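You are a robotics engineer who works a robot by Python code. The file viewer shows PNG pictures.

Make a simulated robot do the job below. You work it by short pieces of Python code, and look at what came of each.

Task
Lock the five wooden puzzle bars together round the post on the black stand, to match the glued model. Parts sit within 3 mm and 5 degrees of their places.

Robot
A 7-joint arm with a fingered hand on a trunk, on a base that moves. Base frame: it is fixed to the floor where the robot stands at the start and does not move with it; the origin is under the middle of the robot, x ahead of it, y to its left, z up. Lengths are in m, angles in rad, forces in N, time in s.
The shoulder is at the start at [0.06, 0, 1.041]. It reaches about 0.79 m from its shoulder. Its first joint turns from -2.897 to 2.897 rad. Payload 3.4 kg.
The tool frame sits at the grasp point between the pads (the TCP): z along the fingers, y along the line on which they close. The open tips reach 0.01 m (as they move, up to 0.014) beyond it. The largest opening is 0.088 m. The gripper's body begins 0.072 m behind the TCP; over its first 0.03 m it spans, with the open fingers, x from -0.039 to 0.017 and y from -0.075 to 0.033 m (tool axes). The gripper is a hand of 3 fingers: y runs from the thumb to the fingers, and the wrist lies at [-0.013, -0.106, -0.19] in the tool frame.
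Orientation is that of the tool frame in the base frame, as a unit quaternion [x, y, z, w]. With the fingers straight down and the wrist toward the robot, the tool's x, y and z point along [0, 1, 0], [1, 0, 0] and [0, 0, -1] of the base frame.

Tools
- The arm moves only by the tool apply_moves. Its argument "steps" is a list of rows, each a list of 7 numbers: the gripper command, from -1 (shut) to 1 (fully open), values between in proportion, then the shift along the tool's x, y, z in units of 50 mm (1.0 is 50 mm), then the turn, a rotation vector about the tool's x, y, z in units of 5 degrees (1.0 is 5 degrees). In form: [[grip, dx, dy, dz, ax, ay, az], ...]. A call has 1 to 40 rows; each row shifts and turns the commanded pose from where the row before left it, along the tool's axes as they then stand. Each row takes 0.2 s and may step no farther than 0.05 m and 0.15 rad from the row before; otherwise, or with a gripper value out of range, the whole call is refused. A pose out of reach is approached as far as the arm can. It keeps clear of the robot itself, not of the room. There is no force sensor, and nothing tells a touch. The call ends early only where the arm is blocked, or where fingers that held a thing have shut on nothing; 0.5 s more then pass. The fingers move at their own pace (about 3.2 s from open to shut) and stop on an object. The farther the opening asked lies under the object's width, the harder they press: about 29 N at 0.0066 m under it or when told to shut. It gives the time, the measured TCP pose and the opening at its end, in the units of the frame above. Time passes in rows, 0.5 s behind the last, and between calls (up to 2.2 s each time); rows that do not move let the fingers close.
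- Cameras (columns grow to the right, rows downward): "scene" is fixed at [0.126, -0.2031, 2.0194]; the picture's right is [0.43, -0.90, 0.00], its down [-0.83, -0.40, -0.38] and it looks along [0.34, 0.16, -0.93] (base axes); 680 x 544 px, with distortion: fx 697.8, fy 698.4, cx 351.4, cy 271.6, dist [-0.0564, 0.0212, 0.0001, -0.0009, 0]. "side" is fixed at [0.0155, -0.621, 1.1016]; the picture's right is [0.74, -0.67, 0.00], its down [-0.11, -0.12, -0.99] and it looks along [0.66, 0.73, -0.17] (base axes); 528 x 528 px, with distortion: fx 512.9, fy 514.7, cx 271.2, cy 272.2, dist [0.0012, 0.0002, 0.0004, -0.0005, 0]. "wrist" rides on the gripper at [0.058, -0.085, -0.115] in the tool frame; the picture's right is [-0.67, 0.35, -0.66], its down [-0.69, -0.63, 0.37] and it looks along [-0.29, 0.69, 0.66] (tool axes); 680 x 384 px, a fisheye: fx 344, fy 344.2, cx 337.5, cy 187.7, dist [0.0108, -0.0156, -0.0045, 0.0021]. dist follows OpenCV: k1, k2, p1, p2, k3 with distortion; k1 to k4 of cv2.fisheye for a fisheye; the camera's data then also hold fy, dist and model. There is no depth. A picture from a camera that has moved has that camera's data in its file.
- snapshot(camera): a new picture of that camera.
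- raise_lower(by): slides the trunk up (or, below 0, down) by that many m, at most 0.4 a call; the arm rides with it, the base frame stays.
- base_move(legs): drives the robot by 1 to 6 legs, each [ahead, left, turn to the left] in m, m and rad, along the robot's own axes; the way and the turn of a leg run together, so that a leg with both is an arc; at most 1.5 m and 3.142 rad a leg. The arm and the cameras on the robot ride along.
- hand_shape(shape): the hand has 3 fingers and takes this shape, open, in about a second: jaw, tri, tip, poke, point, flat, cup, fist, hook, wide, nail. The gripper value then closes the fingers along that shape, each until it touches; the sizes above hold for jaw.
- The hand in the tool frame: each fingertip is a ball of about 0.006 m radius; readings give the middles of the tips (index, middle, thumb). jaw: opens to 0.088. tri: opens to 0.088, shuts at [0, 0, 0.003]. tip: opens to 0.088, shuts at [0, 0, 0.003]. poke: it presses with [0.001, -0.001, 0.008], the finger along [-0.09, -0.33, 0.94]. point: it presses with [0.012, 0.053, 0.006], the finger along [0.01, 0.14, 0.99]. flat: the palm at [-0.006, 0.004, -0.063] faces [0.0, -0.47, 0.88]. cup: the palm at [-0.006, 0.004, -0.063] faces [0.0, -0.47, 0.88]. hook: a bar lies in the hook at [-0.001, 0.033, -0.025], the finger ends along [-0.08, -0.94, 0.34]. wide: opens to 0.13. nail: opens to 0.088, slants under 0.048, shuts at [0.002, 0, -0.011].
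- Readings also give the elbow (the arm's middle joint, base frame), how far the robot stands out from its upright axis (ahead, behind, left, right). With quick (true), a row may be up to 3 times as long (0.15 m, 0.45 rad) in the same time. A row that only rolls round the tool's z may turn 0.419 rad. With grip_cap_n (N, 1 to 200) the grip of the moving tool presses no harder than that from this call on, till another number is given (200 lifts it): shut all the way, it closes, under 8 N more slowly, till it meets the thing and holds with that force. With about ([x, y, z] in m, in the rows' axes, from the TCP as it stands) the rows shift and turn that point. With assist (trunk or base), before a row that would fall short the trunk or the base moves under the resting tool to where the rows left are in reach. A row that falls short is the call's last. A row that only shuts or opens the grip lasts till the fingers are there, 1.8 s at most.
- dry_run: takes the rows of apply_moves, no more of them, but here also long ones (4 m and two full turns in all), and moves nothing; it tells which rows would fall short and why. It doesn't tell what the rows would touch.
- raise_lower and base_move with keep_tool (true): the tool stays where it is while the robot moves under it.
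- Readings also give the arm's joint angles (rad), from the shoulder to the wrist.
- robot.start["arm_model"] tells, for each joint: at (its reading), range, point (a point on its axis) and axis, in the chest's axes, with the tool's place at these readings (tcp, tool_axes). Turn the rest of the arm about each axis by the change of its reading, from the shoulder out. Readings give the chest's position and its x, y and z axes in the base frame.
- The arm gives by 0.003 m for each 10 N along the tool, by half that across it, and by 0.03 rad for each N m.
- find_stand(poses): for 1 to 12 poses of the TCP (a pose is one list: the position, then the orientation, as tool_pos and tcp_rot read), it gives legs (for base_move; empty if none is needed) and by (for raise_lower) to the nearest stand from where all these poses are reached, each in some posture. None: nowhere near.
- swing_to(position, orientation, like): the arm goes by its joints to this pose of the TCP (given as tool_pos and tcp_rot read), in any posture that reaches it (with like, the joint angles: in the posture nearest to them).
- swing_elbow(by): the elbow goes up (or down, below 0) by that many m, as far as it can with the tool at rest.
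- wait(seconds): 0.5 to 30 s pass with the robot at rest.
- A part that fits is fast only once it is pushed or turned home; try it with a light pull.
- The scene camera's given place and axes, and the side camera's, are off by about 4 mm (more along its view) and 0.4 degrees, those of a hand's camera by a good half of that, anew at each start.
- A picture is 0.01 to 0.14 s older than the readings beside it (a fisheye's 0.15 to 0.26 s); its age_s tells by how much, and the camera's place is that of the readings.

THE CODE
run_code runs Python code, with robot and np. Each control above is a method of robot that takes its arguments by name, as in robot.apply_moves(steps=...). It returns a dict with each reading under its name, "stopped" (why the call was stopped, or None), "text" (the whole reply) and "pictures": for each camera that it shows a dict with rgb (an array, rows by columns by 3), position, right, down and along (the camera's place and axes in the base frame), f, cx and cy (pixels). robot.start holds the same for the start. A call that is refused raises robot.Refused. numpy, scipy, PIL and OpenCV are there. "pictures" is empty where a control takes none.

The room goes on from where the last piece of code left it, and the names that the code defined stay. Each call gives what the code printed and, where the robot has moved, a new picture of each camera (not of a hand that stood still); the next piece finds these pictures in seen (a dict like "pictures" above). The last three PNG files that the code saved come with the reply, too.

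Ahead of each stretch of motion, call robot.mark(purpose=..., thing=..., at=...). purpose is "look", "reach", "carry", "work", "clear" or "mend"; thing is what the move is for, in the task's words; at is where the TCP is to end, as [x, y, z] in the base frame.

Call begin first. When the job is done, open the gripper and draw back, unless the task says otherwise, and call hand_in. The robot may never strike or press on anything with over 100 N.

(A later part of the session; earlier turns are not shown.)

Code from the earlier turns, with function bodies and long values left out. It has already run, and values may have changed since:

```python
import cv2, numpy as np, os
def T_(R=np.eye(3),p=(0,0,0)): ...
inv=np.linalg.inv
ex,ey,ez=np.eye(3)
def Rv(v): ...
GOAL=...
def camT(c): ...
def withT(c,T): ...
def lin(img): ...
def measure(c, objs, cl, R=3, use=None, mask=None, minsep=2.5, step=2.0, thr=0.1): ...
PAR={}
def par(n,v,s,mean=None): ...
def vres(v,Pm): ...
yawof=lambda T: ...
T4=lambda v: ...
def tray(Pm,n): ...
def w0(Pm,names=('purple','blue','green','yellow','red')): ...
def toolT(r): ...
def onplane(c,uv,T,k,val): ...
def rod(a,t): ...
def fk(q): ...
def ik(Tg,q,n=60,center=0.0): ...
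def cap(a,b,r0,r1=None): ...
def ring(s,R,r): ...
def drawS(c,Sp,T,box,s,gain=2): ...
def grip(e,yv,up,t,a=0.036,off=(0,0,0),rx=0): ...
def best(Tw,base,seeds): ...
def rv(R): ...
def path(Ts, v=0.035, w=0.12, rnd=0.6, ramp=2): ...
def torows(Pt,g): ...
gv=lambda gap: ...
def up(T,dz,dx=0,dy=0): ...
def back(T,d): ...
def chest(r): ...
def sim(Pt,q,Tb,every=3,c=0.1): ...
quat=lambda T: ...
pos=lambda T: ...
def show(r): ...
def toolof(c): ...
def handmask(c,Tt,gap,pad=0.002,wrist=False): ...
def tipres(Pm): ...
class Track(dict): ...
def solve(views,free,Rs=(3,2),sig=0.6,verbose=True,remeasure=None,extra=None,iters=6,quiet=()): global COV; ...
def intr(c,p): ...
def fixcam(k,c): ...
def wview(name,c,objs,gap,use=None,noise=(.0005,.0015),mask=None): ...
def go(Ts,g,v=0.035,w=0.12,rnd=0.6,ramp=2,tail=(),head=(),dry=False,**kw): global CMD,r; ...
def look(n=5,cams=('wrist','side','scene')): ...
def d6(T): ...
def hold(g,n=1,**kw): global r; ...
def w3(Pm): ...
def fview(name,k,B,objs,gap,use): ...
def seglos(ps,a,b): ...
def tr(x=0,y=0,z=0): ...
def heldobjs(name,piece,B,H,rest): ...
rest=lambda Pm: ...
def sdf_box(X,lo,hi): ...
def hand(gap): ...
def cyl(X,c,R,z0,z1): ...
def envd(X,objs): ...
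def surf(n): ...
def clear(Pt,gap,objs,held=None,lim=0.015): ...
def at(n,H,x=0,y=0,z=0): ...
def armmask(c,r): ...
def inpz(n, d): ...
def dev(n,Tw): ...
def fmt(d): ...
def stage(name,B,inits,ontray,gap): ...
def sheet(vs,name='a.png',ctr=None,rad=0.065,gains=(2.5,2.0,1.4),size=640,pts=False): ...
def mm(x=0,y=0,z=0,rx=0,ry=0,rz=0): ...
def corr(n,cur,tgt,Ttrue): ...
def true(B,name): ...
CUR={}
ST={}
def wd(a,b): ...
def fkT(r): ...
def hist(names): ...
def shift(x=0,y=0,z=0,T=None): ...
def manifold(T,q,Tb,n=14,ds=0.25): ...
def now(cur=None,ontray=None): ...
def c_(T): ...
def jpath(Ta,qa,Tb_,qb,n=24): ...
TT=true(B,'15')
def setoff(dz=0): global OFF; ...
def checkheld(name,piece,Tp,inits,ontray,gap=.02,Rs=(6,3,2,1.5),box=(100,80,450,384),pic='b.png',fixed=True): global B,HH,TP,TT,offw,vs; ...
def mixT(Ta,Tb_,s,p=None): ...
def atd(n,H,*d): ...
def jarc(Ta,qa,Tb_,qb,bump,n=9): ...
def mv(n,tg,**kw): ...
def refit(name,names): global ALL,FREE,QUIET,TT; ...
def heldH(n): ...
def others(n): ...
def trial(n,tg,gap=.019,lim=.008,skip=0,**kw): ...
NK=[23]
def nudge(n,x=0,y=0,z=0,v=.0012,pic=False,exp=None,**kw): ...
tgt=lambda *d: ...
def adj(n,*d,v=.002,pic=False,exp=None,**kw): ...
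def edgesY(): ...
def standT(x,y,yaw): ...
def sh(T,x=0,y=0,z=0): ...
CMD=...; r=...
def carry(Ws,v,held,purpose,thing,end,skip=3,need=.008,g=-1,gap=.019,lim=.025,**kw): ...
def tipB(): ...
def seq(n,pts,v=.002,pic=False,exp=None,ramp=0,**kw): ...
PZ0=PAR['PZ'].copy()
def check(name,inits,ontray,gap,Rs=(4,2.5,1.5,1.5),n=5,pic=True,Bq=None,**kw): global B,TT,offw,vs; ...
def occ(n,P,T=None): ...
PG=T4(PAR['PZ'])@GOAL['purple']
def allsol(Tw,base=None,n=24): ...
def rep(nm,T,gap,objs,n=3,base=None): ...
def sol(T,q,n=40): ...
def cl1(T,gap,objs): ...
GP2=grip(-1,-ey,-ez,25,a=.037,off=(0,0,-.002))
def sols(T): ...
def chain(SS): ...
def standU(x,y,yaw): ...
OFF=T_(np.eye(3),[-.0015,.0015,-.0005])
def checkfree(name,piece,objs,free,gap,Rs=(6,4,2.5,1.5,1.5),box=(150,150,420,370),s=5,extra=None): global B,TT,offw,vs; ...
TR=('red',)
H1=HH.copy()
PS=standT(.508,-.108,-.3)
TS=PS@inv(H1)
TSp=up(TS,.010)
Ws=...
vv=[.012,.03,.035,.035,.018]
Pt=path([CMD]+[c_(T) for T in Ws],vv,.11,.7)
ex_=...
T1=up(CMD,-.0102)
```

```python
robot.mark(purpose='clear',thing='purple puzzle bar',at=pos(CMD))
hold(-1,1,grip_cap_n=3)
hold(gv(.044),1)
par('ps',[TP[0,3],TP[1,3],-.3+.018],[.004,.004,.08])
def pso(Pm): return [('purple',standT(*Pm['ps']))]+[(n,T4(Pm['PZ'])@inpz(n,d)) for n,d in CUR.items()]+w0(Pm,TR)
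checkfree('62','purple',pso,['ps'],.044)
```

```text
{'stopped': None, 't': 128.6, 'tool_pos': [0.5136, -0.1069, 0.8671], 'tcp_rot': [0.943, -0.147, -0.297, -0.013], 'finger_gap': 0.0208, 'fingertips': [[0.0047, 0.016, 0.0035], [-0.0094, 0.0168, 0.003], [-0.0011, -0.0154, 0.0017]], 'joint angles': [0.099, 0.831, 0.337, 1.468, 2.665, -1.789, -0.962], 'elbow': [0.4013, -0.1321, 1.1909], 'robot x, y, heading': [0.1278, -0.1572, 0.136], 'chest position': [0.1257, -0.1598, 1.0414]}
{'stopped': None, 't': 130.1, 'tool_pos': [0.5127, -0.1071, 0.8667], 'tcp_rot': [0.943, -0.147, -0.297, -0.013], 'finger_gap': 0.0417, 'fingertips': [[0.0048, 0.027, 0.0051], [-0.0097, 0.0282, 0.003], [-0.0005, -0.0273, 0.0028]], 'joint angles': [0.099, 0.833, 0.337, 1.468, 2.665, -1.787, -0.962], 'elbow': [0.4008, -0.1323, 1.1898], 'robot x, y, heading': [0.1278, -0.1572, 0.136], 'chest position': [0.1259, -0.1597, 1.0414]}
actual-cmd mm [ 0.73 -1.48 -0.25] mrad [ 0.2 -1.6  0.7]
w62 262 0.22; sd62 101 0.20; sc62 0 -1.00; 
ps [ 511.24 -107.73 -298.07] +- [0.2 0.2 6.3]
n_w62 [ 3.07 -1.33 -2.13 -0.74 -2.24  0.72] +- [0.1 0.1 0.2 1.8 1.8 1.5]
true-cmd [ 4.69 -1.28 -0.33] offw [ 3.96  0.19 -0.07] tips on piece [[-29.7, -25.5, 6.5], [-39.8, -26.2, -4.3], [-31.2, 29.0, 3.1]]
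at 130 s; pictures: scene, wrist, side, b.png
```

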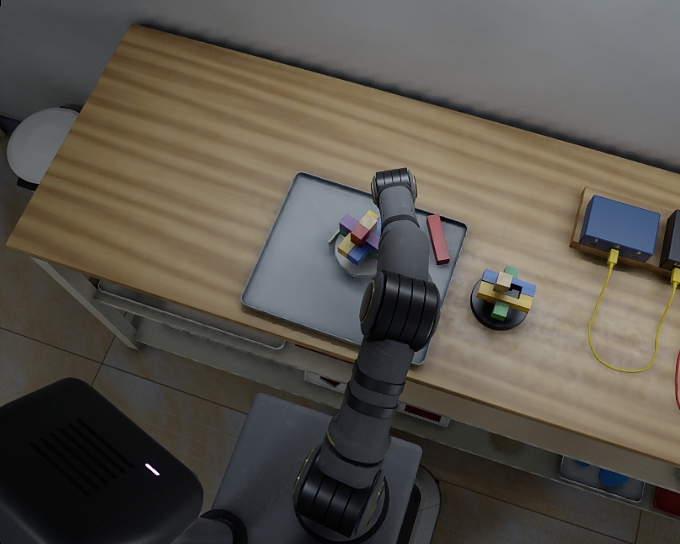

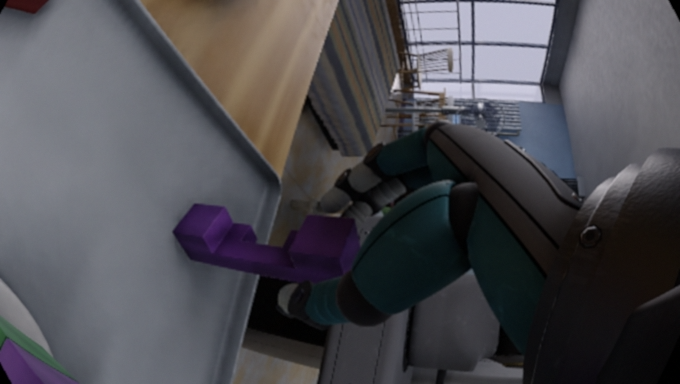

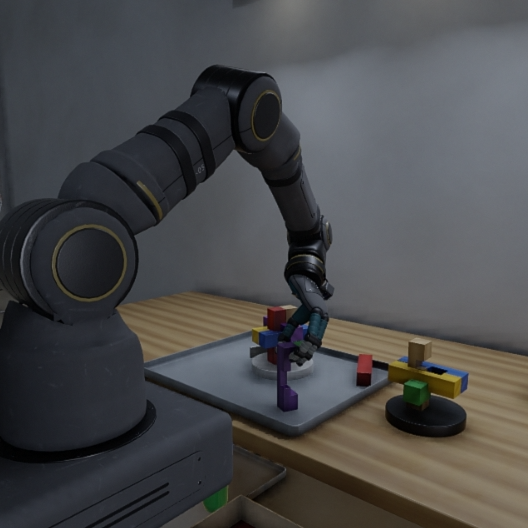

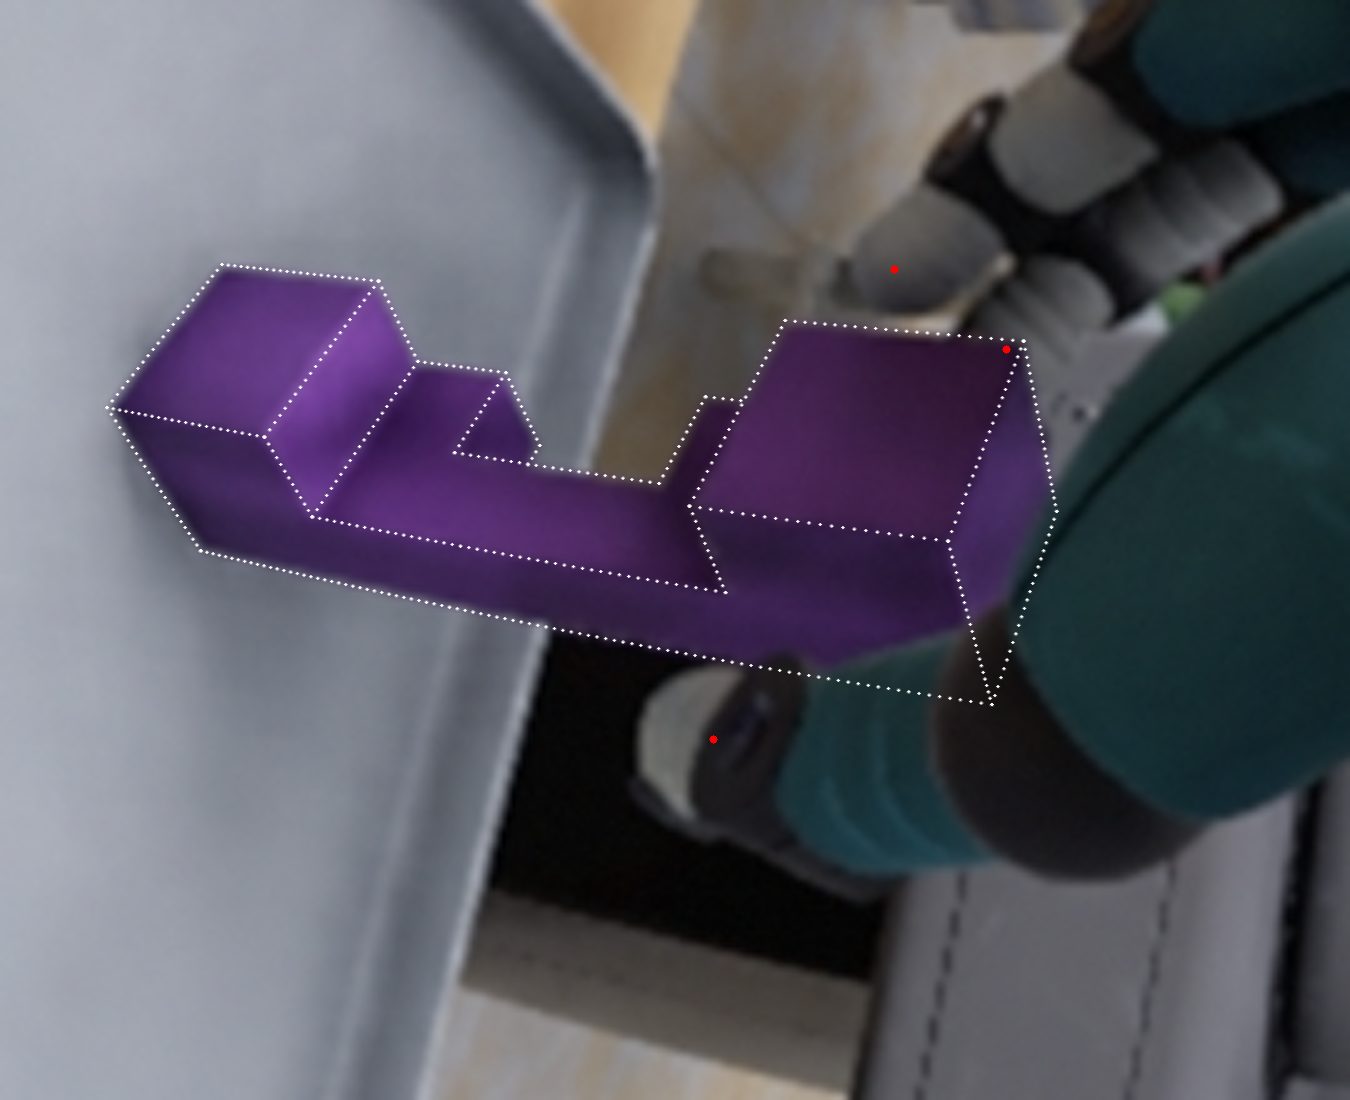

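```python
PS=standT(*PAR['ps']); GP2=grip(-1,-ey,-ez,25,a=.037,off=(0,0,-.0035)); TG=PS@GP2
o0=(CMD-TT)[:3,3]; o1=np.array([-.0015,.0015,-.001])
Tpre=up(back(TG,.012),.006)
Ws=[];Wc=[]
for s in np.linspace(0,1,9)[1:]:
    T=back(mixT(TT,Tpre,s),.026*np.sin(np.pi*s)**.7 if s<.999 else 0); Ws.append(T); Wc.append(T_(np.eye(3),o0*(1-s)+o1*s)@T)
Pt=path([CMD]+Wc,.02,.11,.5); txt=robot.dry_run(steps=torows(Pt,gv(.044)))['text']; print(len(Pt),txt)
cm=clear([TT]+Ws+[TG],.042,pso(PAR),lim=.04); _=sim(Pt,r['joint angles'],chest(r))
if cm>.006 and txt.startswith('every'):
    robot.mark(purpose='reach',thing='purple puzzle bar',at=pos(T_(np.eye(3),o1)@TG))
    go(Wc,gv(.044),v=.02,w=.11,rnd=.5,tail=[gv(.044)],grip_cap_n=15)
    offw=np.array([.001,-.0005,0.]); par('ps',PAR['ps'],[.0006,.0006,.02])
    checkfree('63','purple',pso,['ps'],.044,box=(200,100,470,380),s=4)
```

```text
19 every row is in reach
fingertips at the last pose, as now bent (base frame): [[0.492, -0.129, 0.884], [0.485, -0.128, 0.872], [0.505, -0.076, 0.88]]
    hand-purple0 6.9 mm at 0.09 [-9. 27.  3.]
0 [ 0.14  0.85  0.4   1.47  2.63 -1.8  -0.93] 0.0
3 [ 0.25  0.72  0.56  1.63  2.53 -1.7  -0.73] 0.0
6 [ 0.31  0.52  0.7   1.9   2.43 -1.52 -0.44] 0.0
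9 [ 0.31  0.37  0.79  2.14  2.3  -1.38 -0.08] 0.0
12 [ 0.19  0.35  0.8   2.32  2.1  -1.34  0.37] 0.0
15 [-0.02  0.49  0.69  2.39  1.87 -1.46  0.87] 0.0
18 [-0.22  0.62  0.5   2.38  1.76 -1.54  1.15] 0.0
{'stopped': None, 't': 134.2, 'tool_pos': [0.4949, -0.1016, 0.8802], 'tcp_rot': [0.834, -0.125, 0.531, 0.082], 'finger_gap': 0.0428, 'fingertips': [[0.0048, 0.027, 0.0051], [-0.0102, 0.028, 0.0031], [0.0002, -0.0293, 0.0031]], 'joint angles': [-0.445, 0.569, 0.284, 2.375, 1.84, -1.428, 1.124], 'elbow': [0.3184, -0.0532, 1.2428], 'robot x, y, heading': [0.1278, -0.1572, 0.136], 'chest position': [0.1254, -0.1595, 1.0414]}
actual-cmd mm [ 1.19 -0.07 -0.04] mrad [-1.5  1.2 -3.2]
w63 382 0.16; sd63 101 0.18; sc63 34 0.10; 
ps [ 511.38 -107.7  -308.99] +- [0.2 0.2 5. ]
n_w63 [ 1.45  0.09  0.87  1.55 -7.28 -0.28] +- [0.2 0.3 0.2 1.3 0.8 0.6]
true-cmd [ 2.51 -0.57  0.9 ] offw [ 1.32 -0.5   0.95] tips on piece [[-53.2, -26.0, -8.8], [-40.6, -27.1, -17.0], [-49.9, 30.3, -13.1]]
at 134 s; pictures: scene, wrist, side, b.png
```

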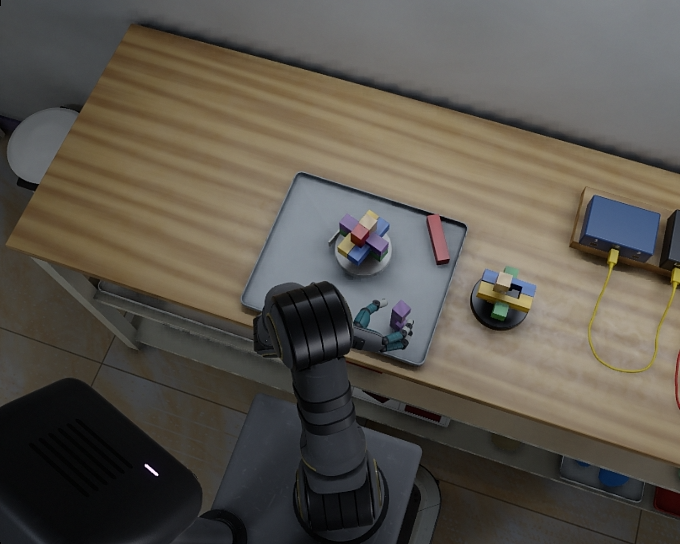

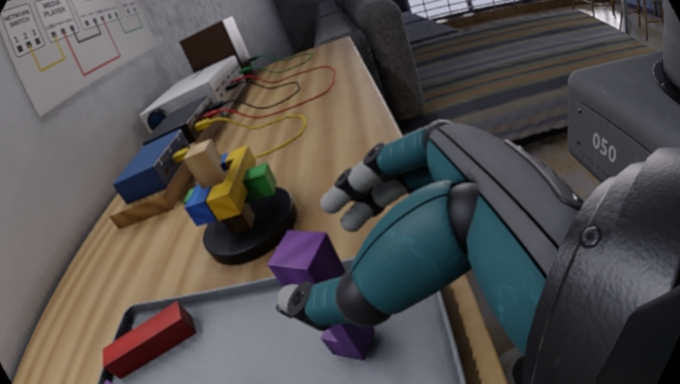

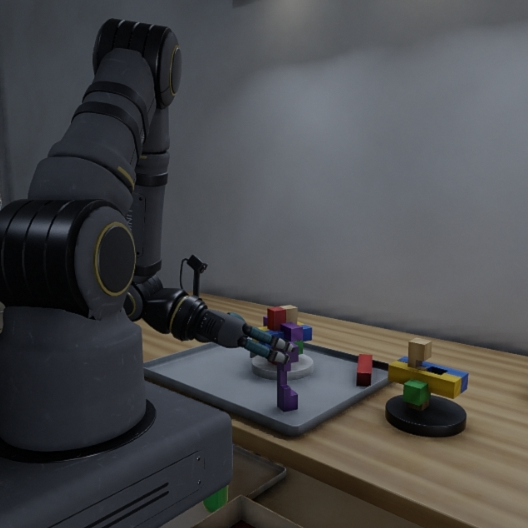

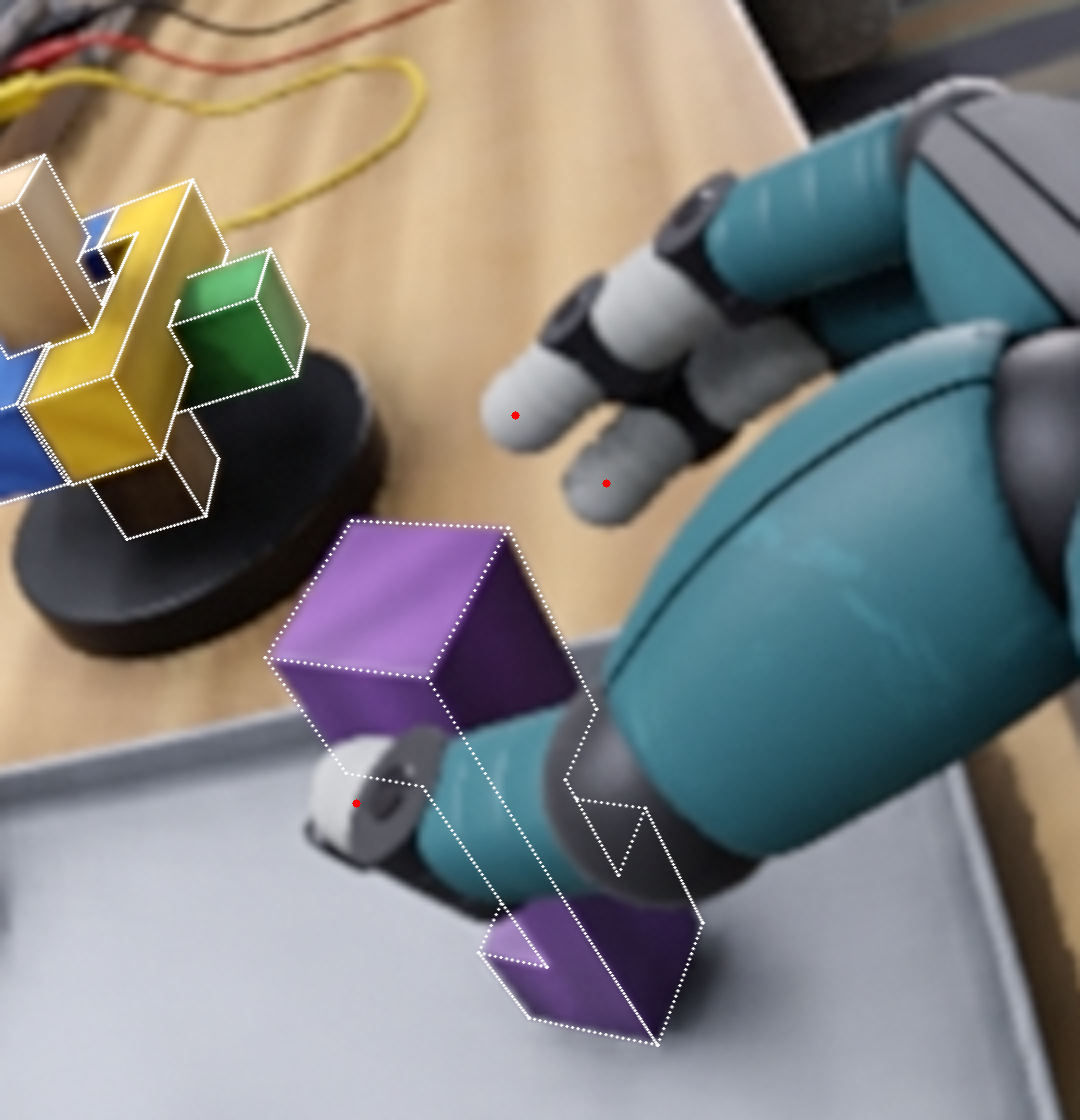

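```python
setoff(); PS=standT(*PAR['ps']); TG=PS@tr(0,.8,0)@GP2
clear([TT,TG],.034,pso(PAR),lim=.02)
robot.mark(purpose='reach',thing='purple puzzle bar',at=pos(c_(TG)))
go([c_(TG)],gv(.036),v=.006,ramp=1,tail=[gv(.036)])
checkfree('64','purple',pso,['ps'],.036,box=(200,100,470,380),s=4)
```

```text
hand-purple0 4.4 mm at 0.50 [-9. 23.  3.]
{'stopped': None, 't': 135.6, 'tool_pos': [0.5041, -0.1046, 0.8701], 'tcp_rot': [0.833, -0.129, 0.532, 0.083], 'finger_gap': 0.0357, 'fingertips': [[0.0051, 0.0227, 0.0029], [-0.0098, 0.0238, 0.0029], [-0.0002, -0.0244, 0.0019]], 'joint angles': [-0.436, 0.623, 0.258, 2.339, 1.808, -1.417, 1.134], 'elbow': [0.331, -0.0473, 1.2336], 'robot x, y, heading': [0.1278, -0.1572, 0.136], 'chest position': [0.1255, -0.1595, 1.0414]}
actual-cmd mm [ 1.67 -0.35 -0.32] mrad [-1.1 -2.6 -0.2]
w64 385 0.16; sd64 78 0.19; sc64 34 0.10; 
ps [ 511.38 -107.67 -309.64] +- [0.2 0.2 5.2]
n_w64 [ 1.44 -0.46  0.06  0.51 -1.18 -0.26] +- [0.1 0.3 0.2 1.3 0.7 0.6]
true-cmd [ 2.43 -0.11  0.97] offw [0.77 0.24 1.29] tips on piece [[-43.6, -21.5, -0.8], [-30.0, -22.6, -7.1], [-39.2, 25.6, -4.0]]
at 136 s; pictures: scene, wrist, side, b.png
```

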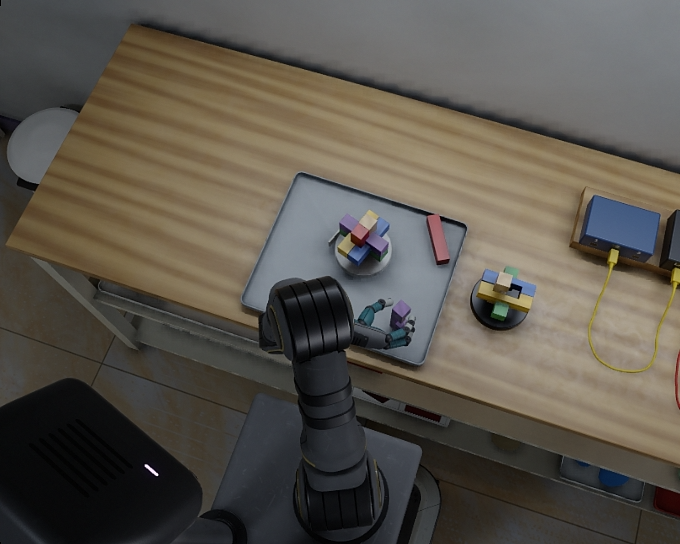

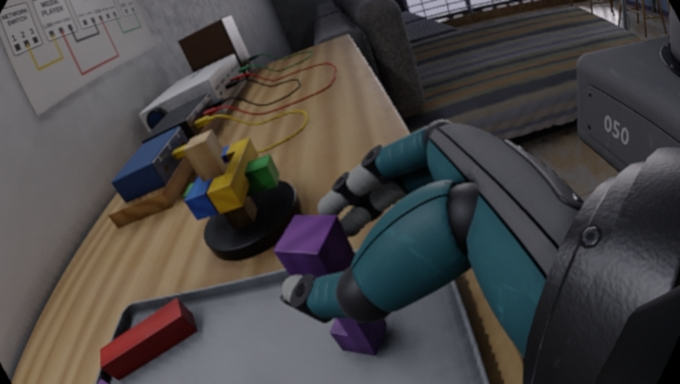

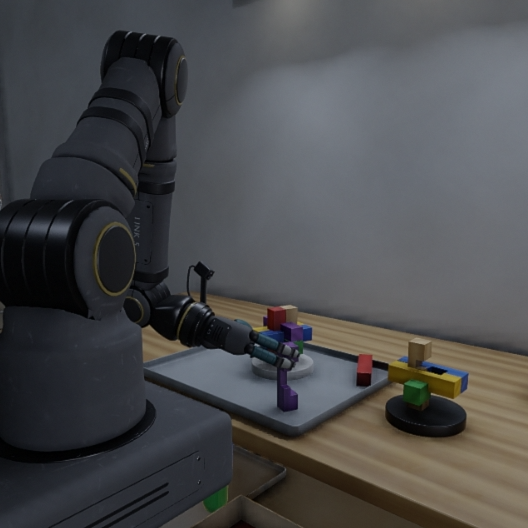

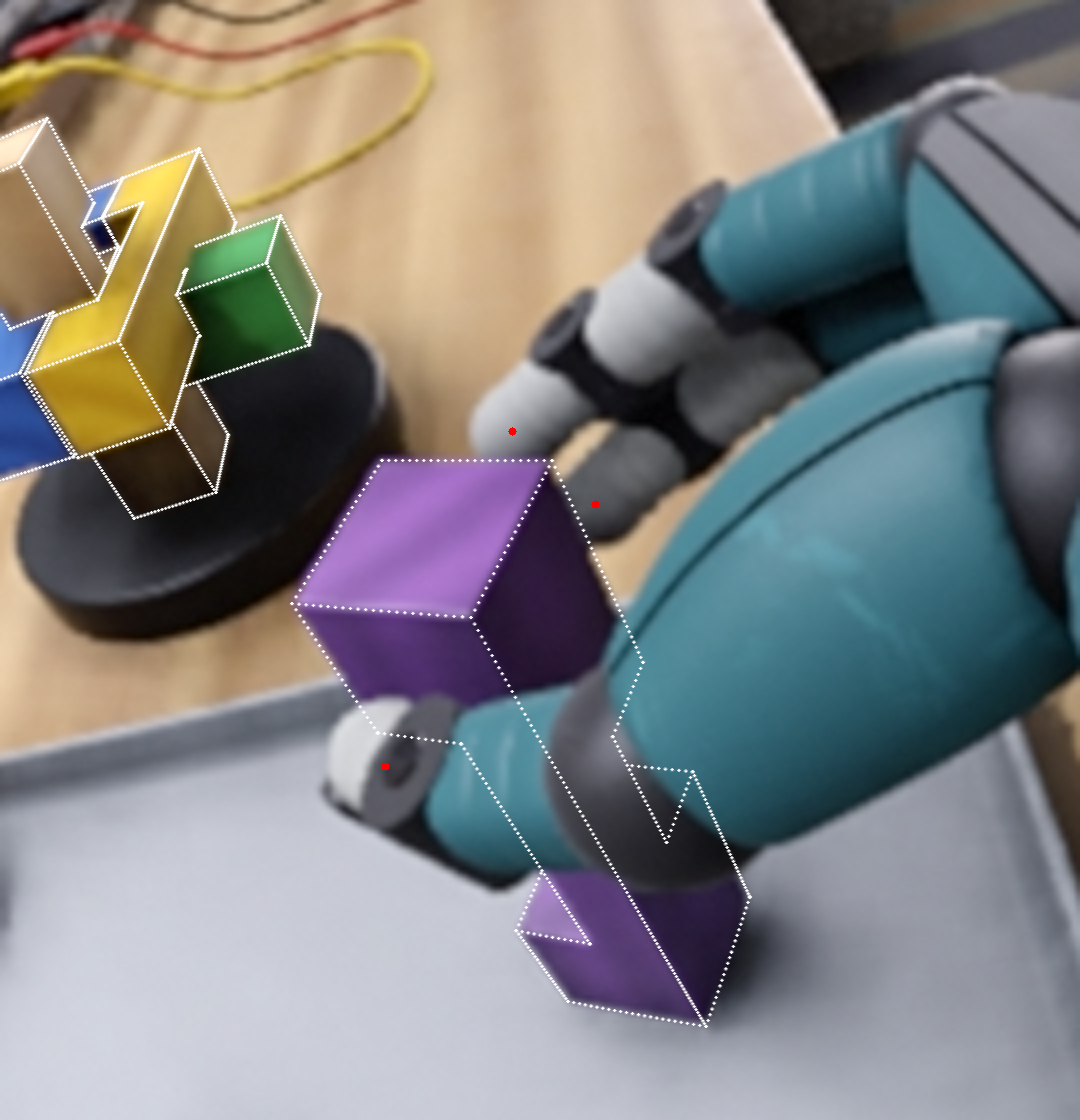

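```python
hold(-1,1,grip_cap_n=15)
checkheld('65','purple',standT(*PAR['ps']),CUR,TR,box=(200,130,470,384))
print(np.round(d6(inv(standT(*PAR['ps']))@TP),2)); H2=HH.copy()
```

```text
{'stopped': None, 't': 137.3, 'tool_pos': [0.5041, -0.105, 0.8699], 'tcp_rot': [0.833, -0.129, 0.532, 0.084], 'finger_gap': 0.0189, 'fingertips': [[0.0045, 0.0145, 0.0026], [-0.0087, 0.0149, 0.0026], [-0.0004, -0.0164, 0.0022]], 'joint angles': [-0.435, 0.623, 0.257, 2.339, 1.808, -1.417, 1.136], 'elbow': [0.331, -0.0473, 1.2336], 'robot x, y, heading': [0.1278, -0.1572, 0.136], 'chest position': [0.1255, -0.1595, 1.0414]}
actual-cmd mm [ 1.67 -0.73 -0.54] mrad [-1.1 -2.2  0.2]
w65 382 0.17; sd65 89 0.17; sc65 25 0.18; 
h_65 [ -0.16   0.01   0.23 -15.57  -6.54 -10.59] +- [0.2 0.3 0.2 6.  2.9 2.1]
true-cmd [2.58 0.01 0.6 ] tips on piece [[-42.5, -13.6, -1.4], [-30.5, -13.8, -7.0], [-38.5, 17.4, -3.4]]
[-0.16  0.01  0.23 -0.89 -0.37 -0.61]
at 137 s; pictures: scene, wrist, side, b.png
```

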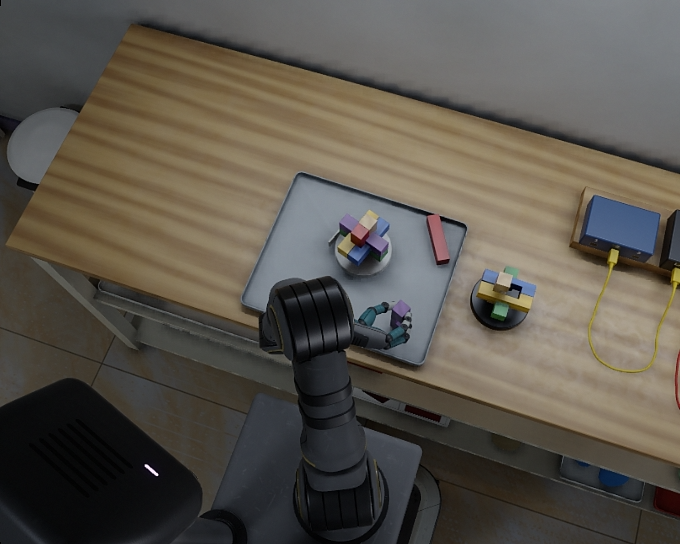

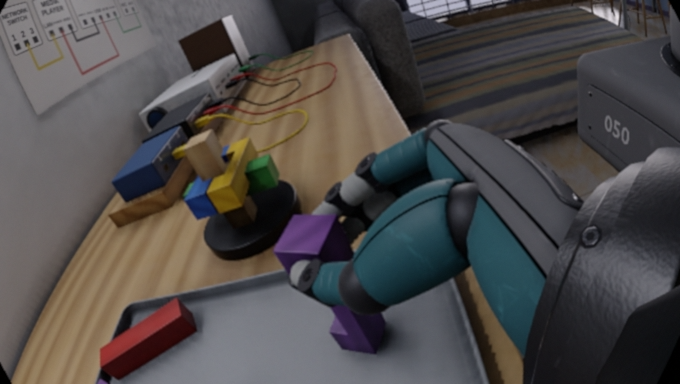

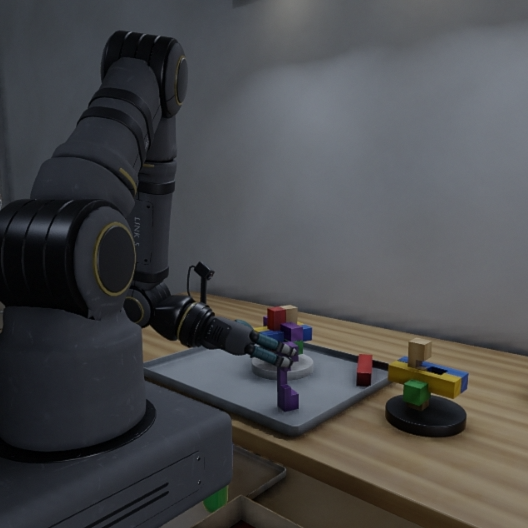

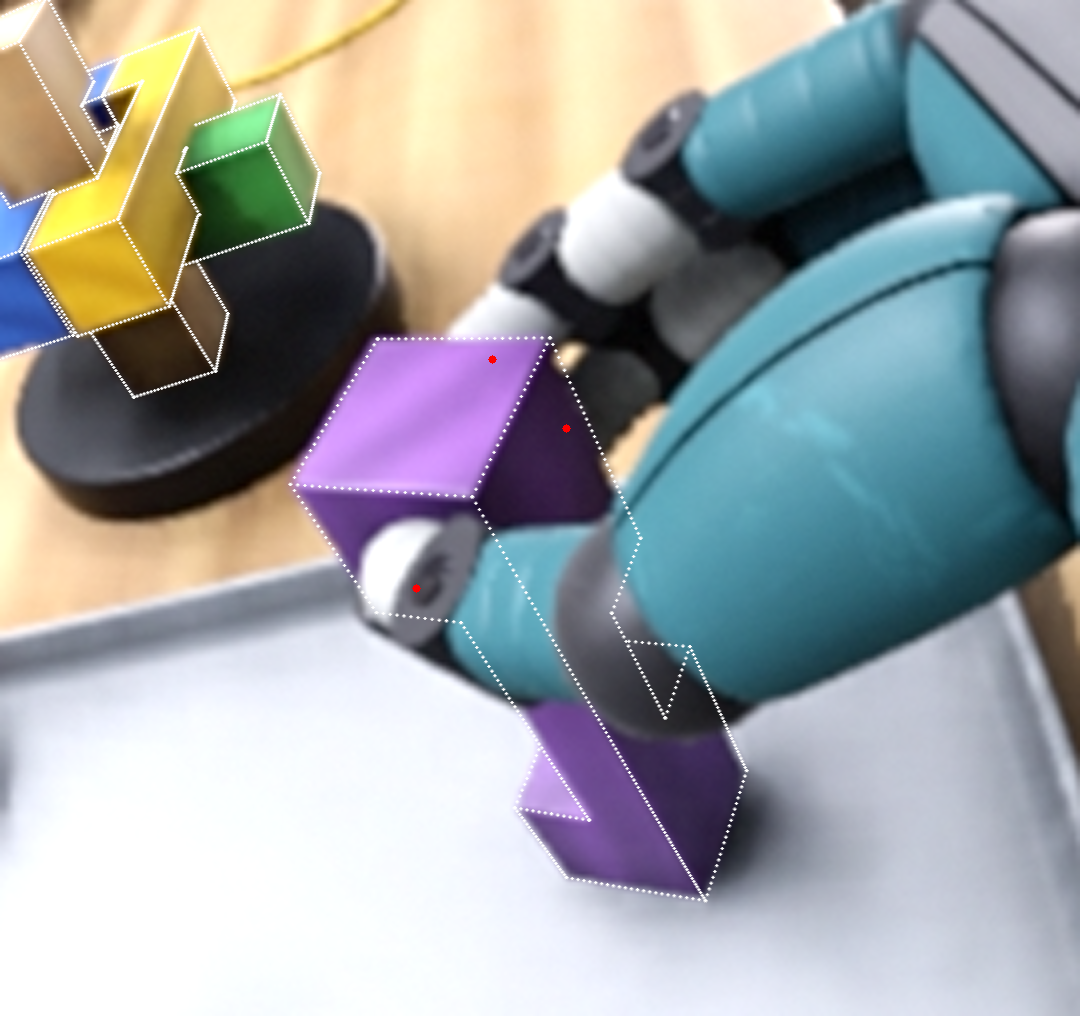

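```python
OFF=T_(np.eye(3),[-.003,.001,-.001])
Tend=atd('purple',H2,0,-21,19,0,0,-.7); Tab=atd('purple',H2,0,-28,50,0,0,-.7)
T0=inv(OFF)@CMD
Ws=[up(T0,.022),mixT(T0,Tend,.3,(.545,-.14,.93)),mixT(T0,Tend,.65,(.605,-.21,.958)),mixT(T0,Tend,.93,(.66,-.272,.945)),Tab,Tend]
vv=[.012,.03,.03,.03,.02,.011]
if carry(Ws,vv,('purple',H2),'carry','purple puzzle bar',c_(at('purple',H2)),skip=3,need=.006,lim=.03,w=.1,rnd=.7,tail=[-1,-1]):
    offw=np.array([.002,-.0005,0.])
    checkheld('66','purple',lambda T:T@H2,CUR,TR,box=(170,130,470,384),Rs=(9,6,3,2,1.5))
    print('in hand',d6(inv(H2)@HH),'dev',fmt(dev('purple',TP)))
```

```text
25 every row is in reach
    piece-table 25.0 mm at 0.00 [48. 12. 12.]
    piece-floor 22.0 mm at 0.00 [48. 12. 12.]
    piece-post4 9.4 mm at 1.00 [ 12.  12. -12.]
    hand-post4 21.9 mm at 1.00 [  0. -16.   2.]
    piece-blue2 8.4 mm at 1.00 [-24.  12.  12.]
    piece-yellow1 8.7 mm at 1.00 [24. 12. 12.]
    hand-blue2 21.9 mm at 1.00 [  0. -16.   2.]
    piece-green0 20.0 mm at 1.00 [48. 12. 12.]
    hand-green0 29.1 mm at 1.00 [  0. -16.   2.]
{'stopped': None, 't': 142.6, 'tool_pos': [0.6761, -0.2725, 0.8791], 'tcp_rot': [0.975, 0.052, -0.216, 0.021], 'finger_gap': 0.0179, 'fingertips': [[0.0051, 0.0139, 0.0033], [-0.0099, 0.0139, 0.0032], [-0.0004, -0.0167, 0.0015]], 'joint angles': [0.204, 1.068, 0.133, 0.883, 2.327, -1.581, -1.655], 'elbow': [0.4286, -0.1636, 1.1347], 'robot x, y, heading': [0.1278, -0.1572, 0.136], 'chest position': [0.1261, -0.16, 1.0414]}
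actual-cmd mm [ 2.85 -1.9   0.86] mrad [-4.1 -6.9 -2.5]
w66 300 0.26; sd66 76 0.22; sc66 35 0.20; 
h_66 [  0.38   2.7    0.89   9.9  -34.08  19.03] +- [0.2 0.1 0.1 8.4 2.9 2.6]
true-cmd [ 4.02 -1.28  1.22] tips on piece [[-42.7, -13.7, -0.2], [-29.4, -13.7, -7.2], [-38.4, 16.9, -4.0]]
in hand [-0.29  1.36  1.16  0.22 -1.82  0.85] dev [  1.34 -19.87  17.71  -0.86  -2.31  -1.93]
at 143 s; pictures: scene, wrist, side, b.png
```

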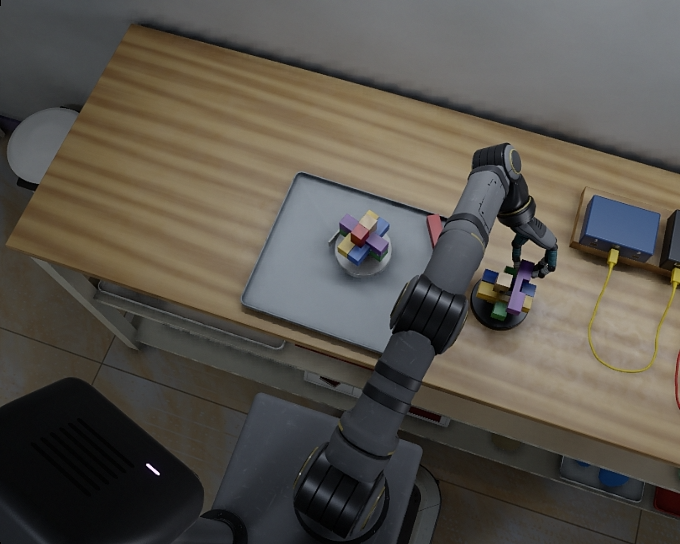

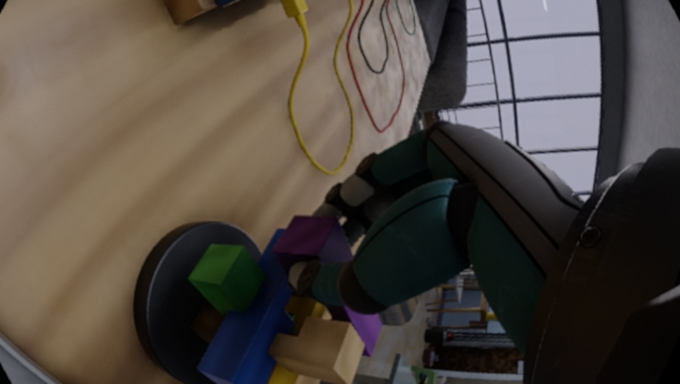

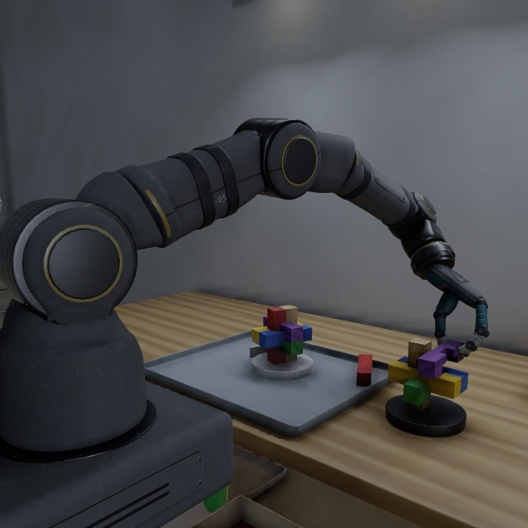

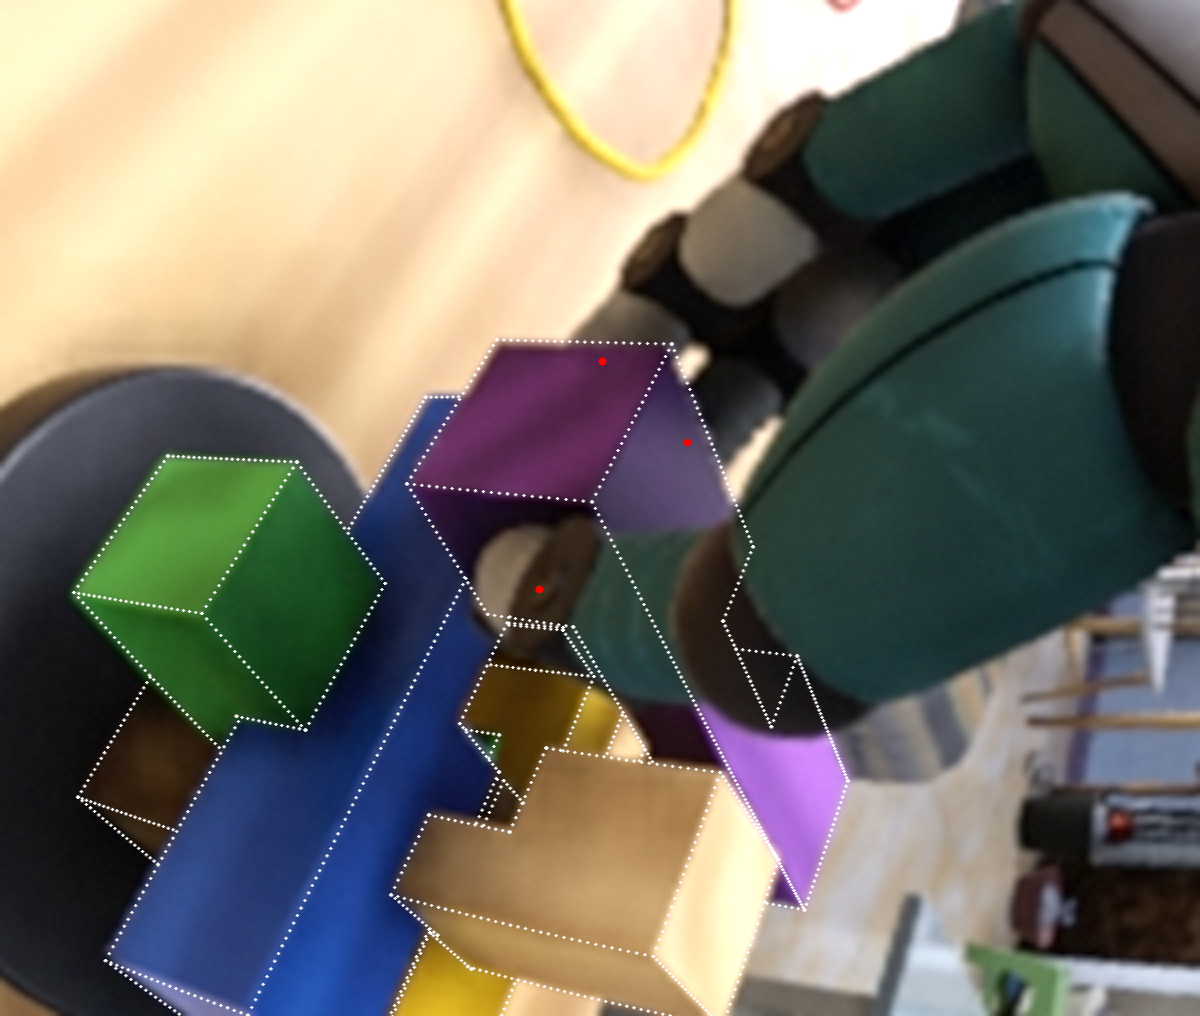

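```python
CUR={'purple':dev('purple',TP),**{k:CUR[k] for k in ('green','yellow','blue')}}
NK[0]=67; check('67',dict(CUR),TR,.019,n=8)
# joint fit of the resting pieces with earlier views
for n in ('green','yellow','blue'): par(n+'_J',CUR[n],[.002]*3+[.04]*3)
def oJ(withp): return lambda Pm:[(n,T4(Pm['PZ'])@inpz(n,Pm[n+'_J'])) for n in ('green','yellow','blue')]+[('post',T4(Pm['PZ'])@GOAL['post'])]+([('purple',T4(Pm['PZ'])@inpz('purple',Pm['purple_67']))] if withp else [])
VJ=[]
for k in ('55','56','67'):
    for v in ST[k][1]:
        v2=dict(v); v2['objs']=oJ(k=='67'); v2['use']=None; VJ.append(v2)
solve(VJ,['green_J','yellow_J','blue_J','purple_67','PZ','n_w55','n_w56','n_w67'],Rs=(2.5,1.5,1.5),verbose=False)
sd=np.sqrt(np.diag(COV[0]))
for v in VJ: e=vres(v,PAR); print(v['name'],len(e),'%.2f'%np.median(abs(e)),end='; ')
print()
for i,k in enumerate(['green_J','yellow_J','blue_J','purple_67']): print(k,fmt(PAR[k]),'+-',fmt(sd[6*i:6*i+6]))
print(np.round((PAR['PZ']-PZ0)*[1e3,1e3,1e3,57.3],2))
```

```text
actual-cmd mm [ 2.85 -1.9   0.86] mrad [-4.1 -6.9 -2.5]
w67 300 0.13; sd67 282 0.12; sc67 130 0.18; 
stand moved [-0.04 -1.11  0.04 -0.25] +- [0.23 0.18 0.02 0.4 ]
purple [  1.59 -19.68  17.56  -0.64  -2.29  -1.41] +- [0.31 0.16 0.12 0.48 0.16 0.4 ]
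green [ 0.39 -0.48 -0.41  1.15  0.03 -0.28] +- [0.3  0.2  0.17 0.58 0.23 0.42]
yellow [ 0.7  -0.23 -0.73  0.95 -0.92 -0.17] +- [0.3  0.27 0.18 0.27 0.87 0.53]
blue [ 0.52 -0.92 -0.65  1.18  2.14 -0.51] +- [0.25 0.19 0.19 0.26 0.42 0.45]
true-cmd [ 3.9  -0.85  0.87]
w55 404 0.16; sd55 237 0.12; sc55 137 0.11; w56 323 0.15; sd56 263 0.13; sc56 147 0.12; w67 300 0.16; sd67 272 0.18; sc67 130 0.18; 
green_J [ 0.5  -0.44 -0.3   1.16  0.04 -0.43] +- [0.13 0.1  0.1  0.25 0.13 0.25]
yellow_J [ 0.61 -0.12 -0.91  0.97 -0.57 -0.39] +- [0.12 0.1  0.08 0.11 0.19 0.25]
blue_J [ 0.59 -0.73 -0.7   1.51  1.35 -1.05] +- [0.12 0.11 0.08 0.11 0.35 0.27]
purple_67 [  1.57 -19.64  17.59  -0.65  -2.3   -1.58] +- [0.21 0.14 0.1  0.47 0.16 0.27]
[-0.04 -1.28  0.05 -0.18]
at 143 s; pictures: a.png
```

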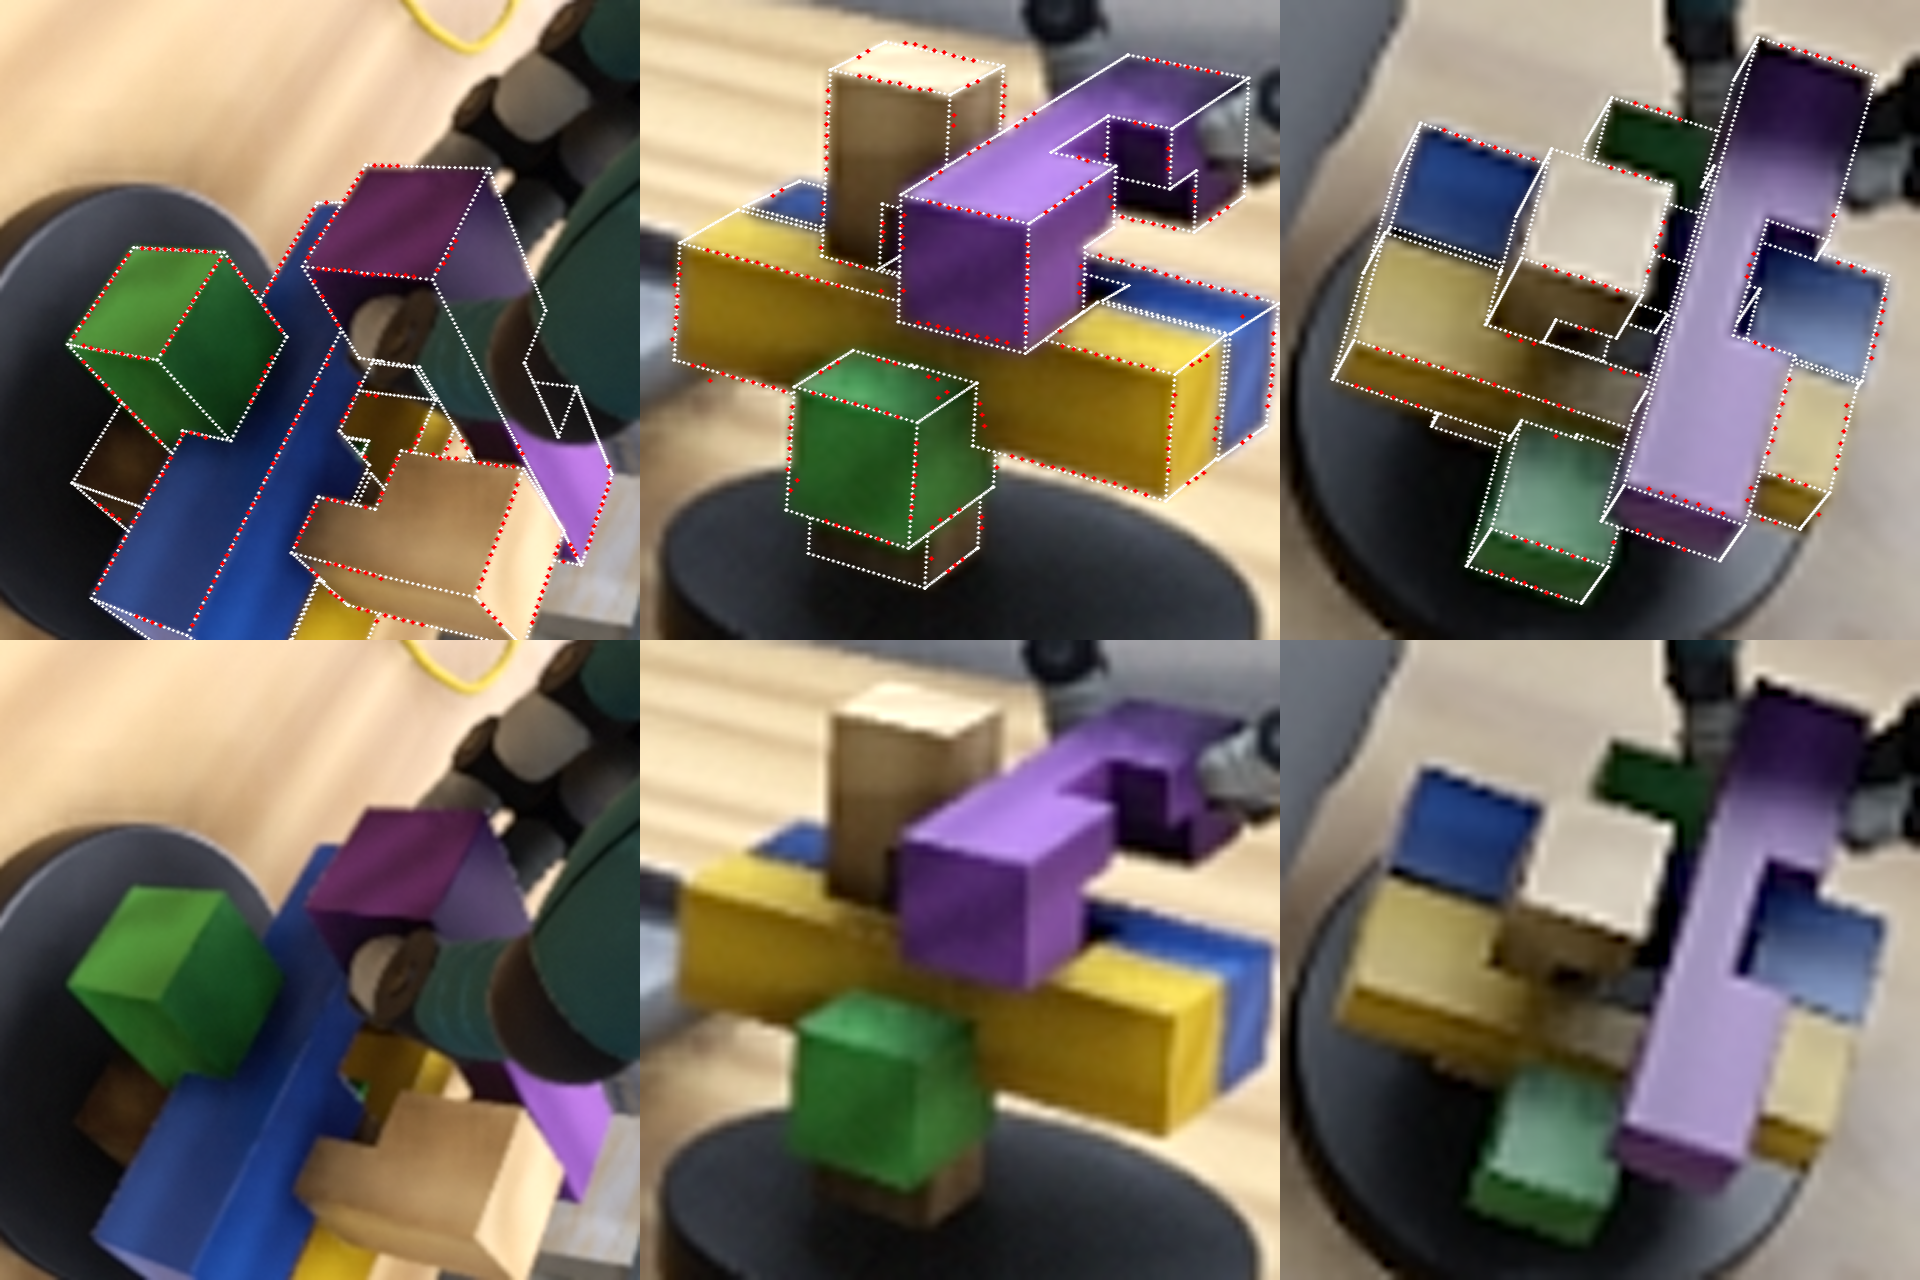

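```python
for n in ('green','yellow','blue'): CUR[n]=PAR[n+'_J'].copy()
CUR['purple']=PAR['purple_67'].copy(); TT=true(ST['67'][0],'67'); REST={n:CUR[n].copy() for n in ('green','yellow','blue')}; PZJ=PAR['PZ'].copy(); HH=heldH('purple')
robot.mark(purpose='carry',thing='purple puzzle bar',at=pos(corr('purple',CUR['purple'],mm(0,0,0),TT)))
adj('purple',.5,-17.5,12.0,0,0,-.7,v=.0025,n_=None) if False else adj('purple',.5,-17.5,12.0,0,0,-.7,v=.0025)
print('in hand',d6(inv(HH)@heldH('purple')))
```

```text
{'stopped': None, 't': 144.0, 'tool_pos': [0.6753, -0.2721, 0.8721], 'tcp_rot': [0.969, 0.062, -0.237, 0.019], 'finger_gap': 0.0179, 'fingertips': [[0.0051, 0.0139, 0.0033], [-0.0099, 0.0139, 0.0032], [-0.0004, -0.0167, 0.0015]], 'joint angles': [0.201, 1.108, 0.136, 0.841, 2.321, -1.607, -1.696], 'elbow': [0.4361, -0.1621, 1.1242], 'robot x, y, heading': [0.1278, -0.1572, 0.136], 'chest position': [0.1261, -0.16, 1.0414]}
actual-cmd mm [ 1.18 -1.04  0.08] mrad [-3.5 -2.2  0.6]
w68 259 0.15; sd68 248 0.12; sc68 122 0.17; 
stand moved [-0.04 -1.24  0.05 -0.33] +- [0.23 0.19 0.02 0.4 ]
purple [  0.24 -17.49  11.46   0.45   0.29  -0.27] +- [0.33 0.19 0.15 0.67 0.2  0.4 ]
green [ 0.27 -0.4  -0.54  1.41  0.23 -0.29] +- [0.31 0.22 0.18 0.63 0.23 0.42]
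yellow [ 0.85 -0.07 -0.75  0.96 -1.17 -0.17] +- [0.34 0.25 0.19 0.31 0.89 0.56]
blue [ 0.2  -0.73 -0.61  1.18  2.54 -0.72] +- [0.3  0.18 0.21 0.29 0.47 0.46]
true-cmd [ 3.24 -1.24 -0.11]
in hand [-0.51  0.31 -0.35 -0.48  0.02 -0.07]
at 144 s; pictures: scene, wrist, side
```

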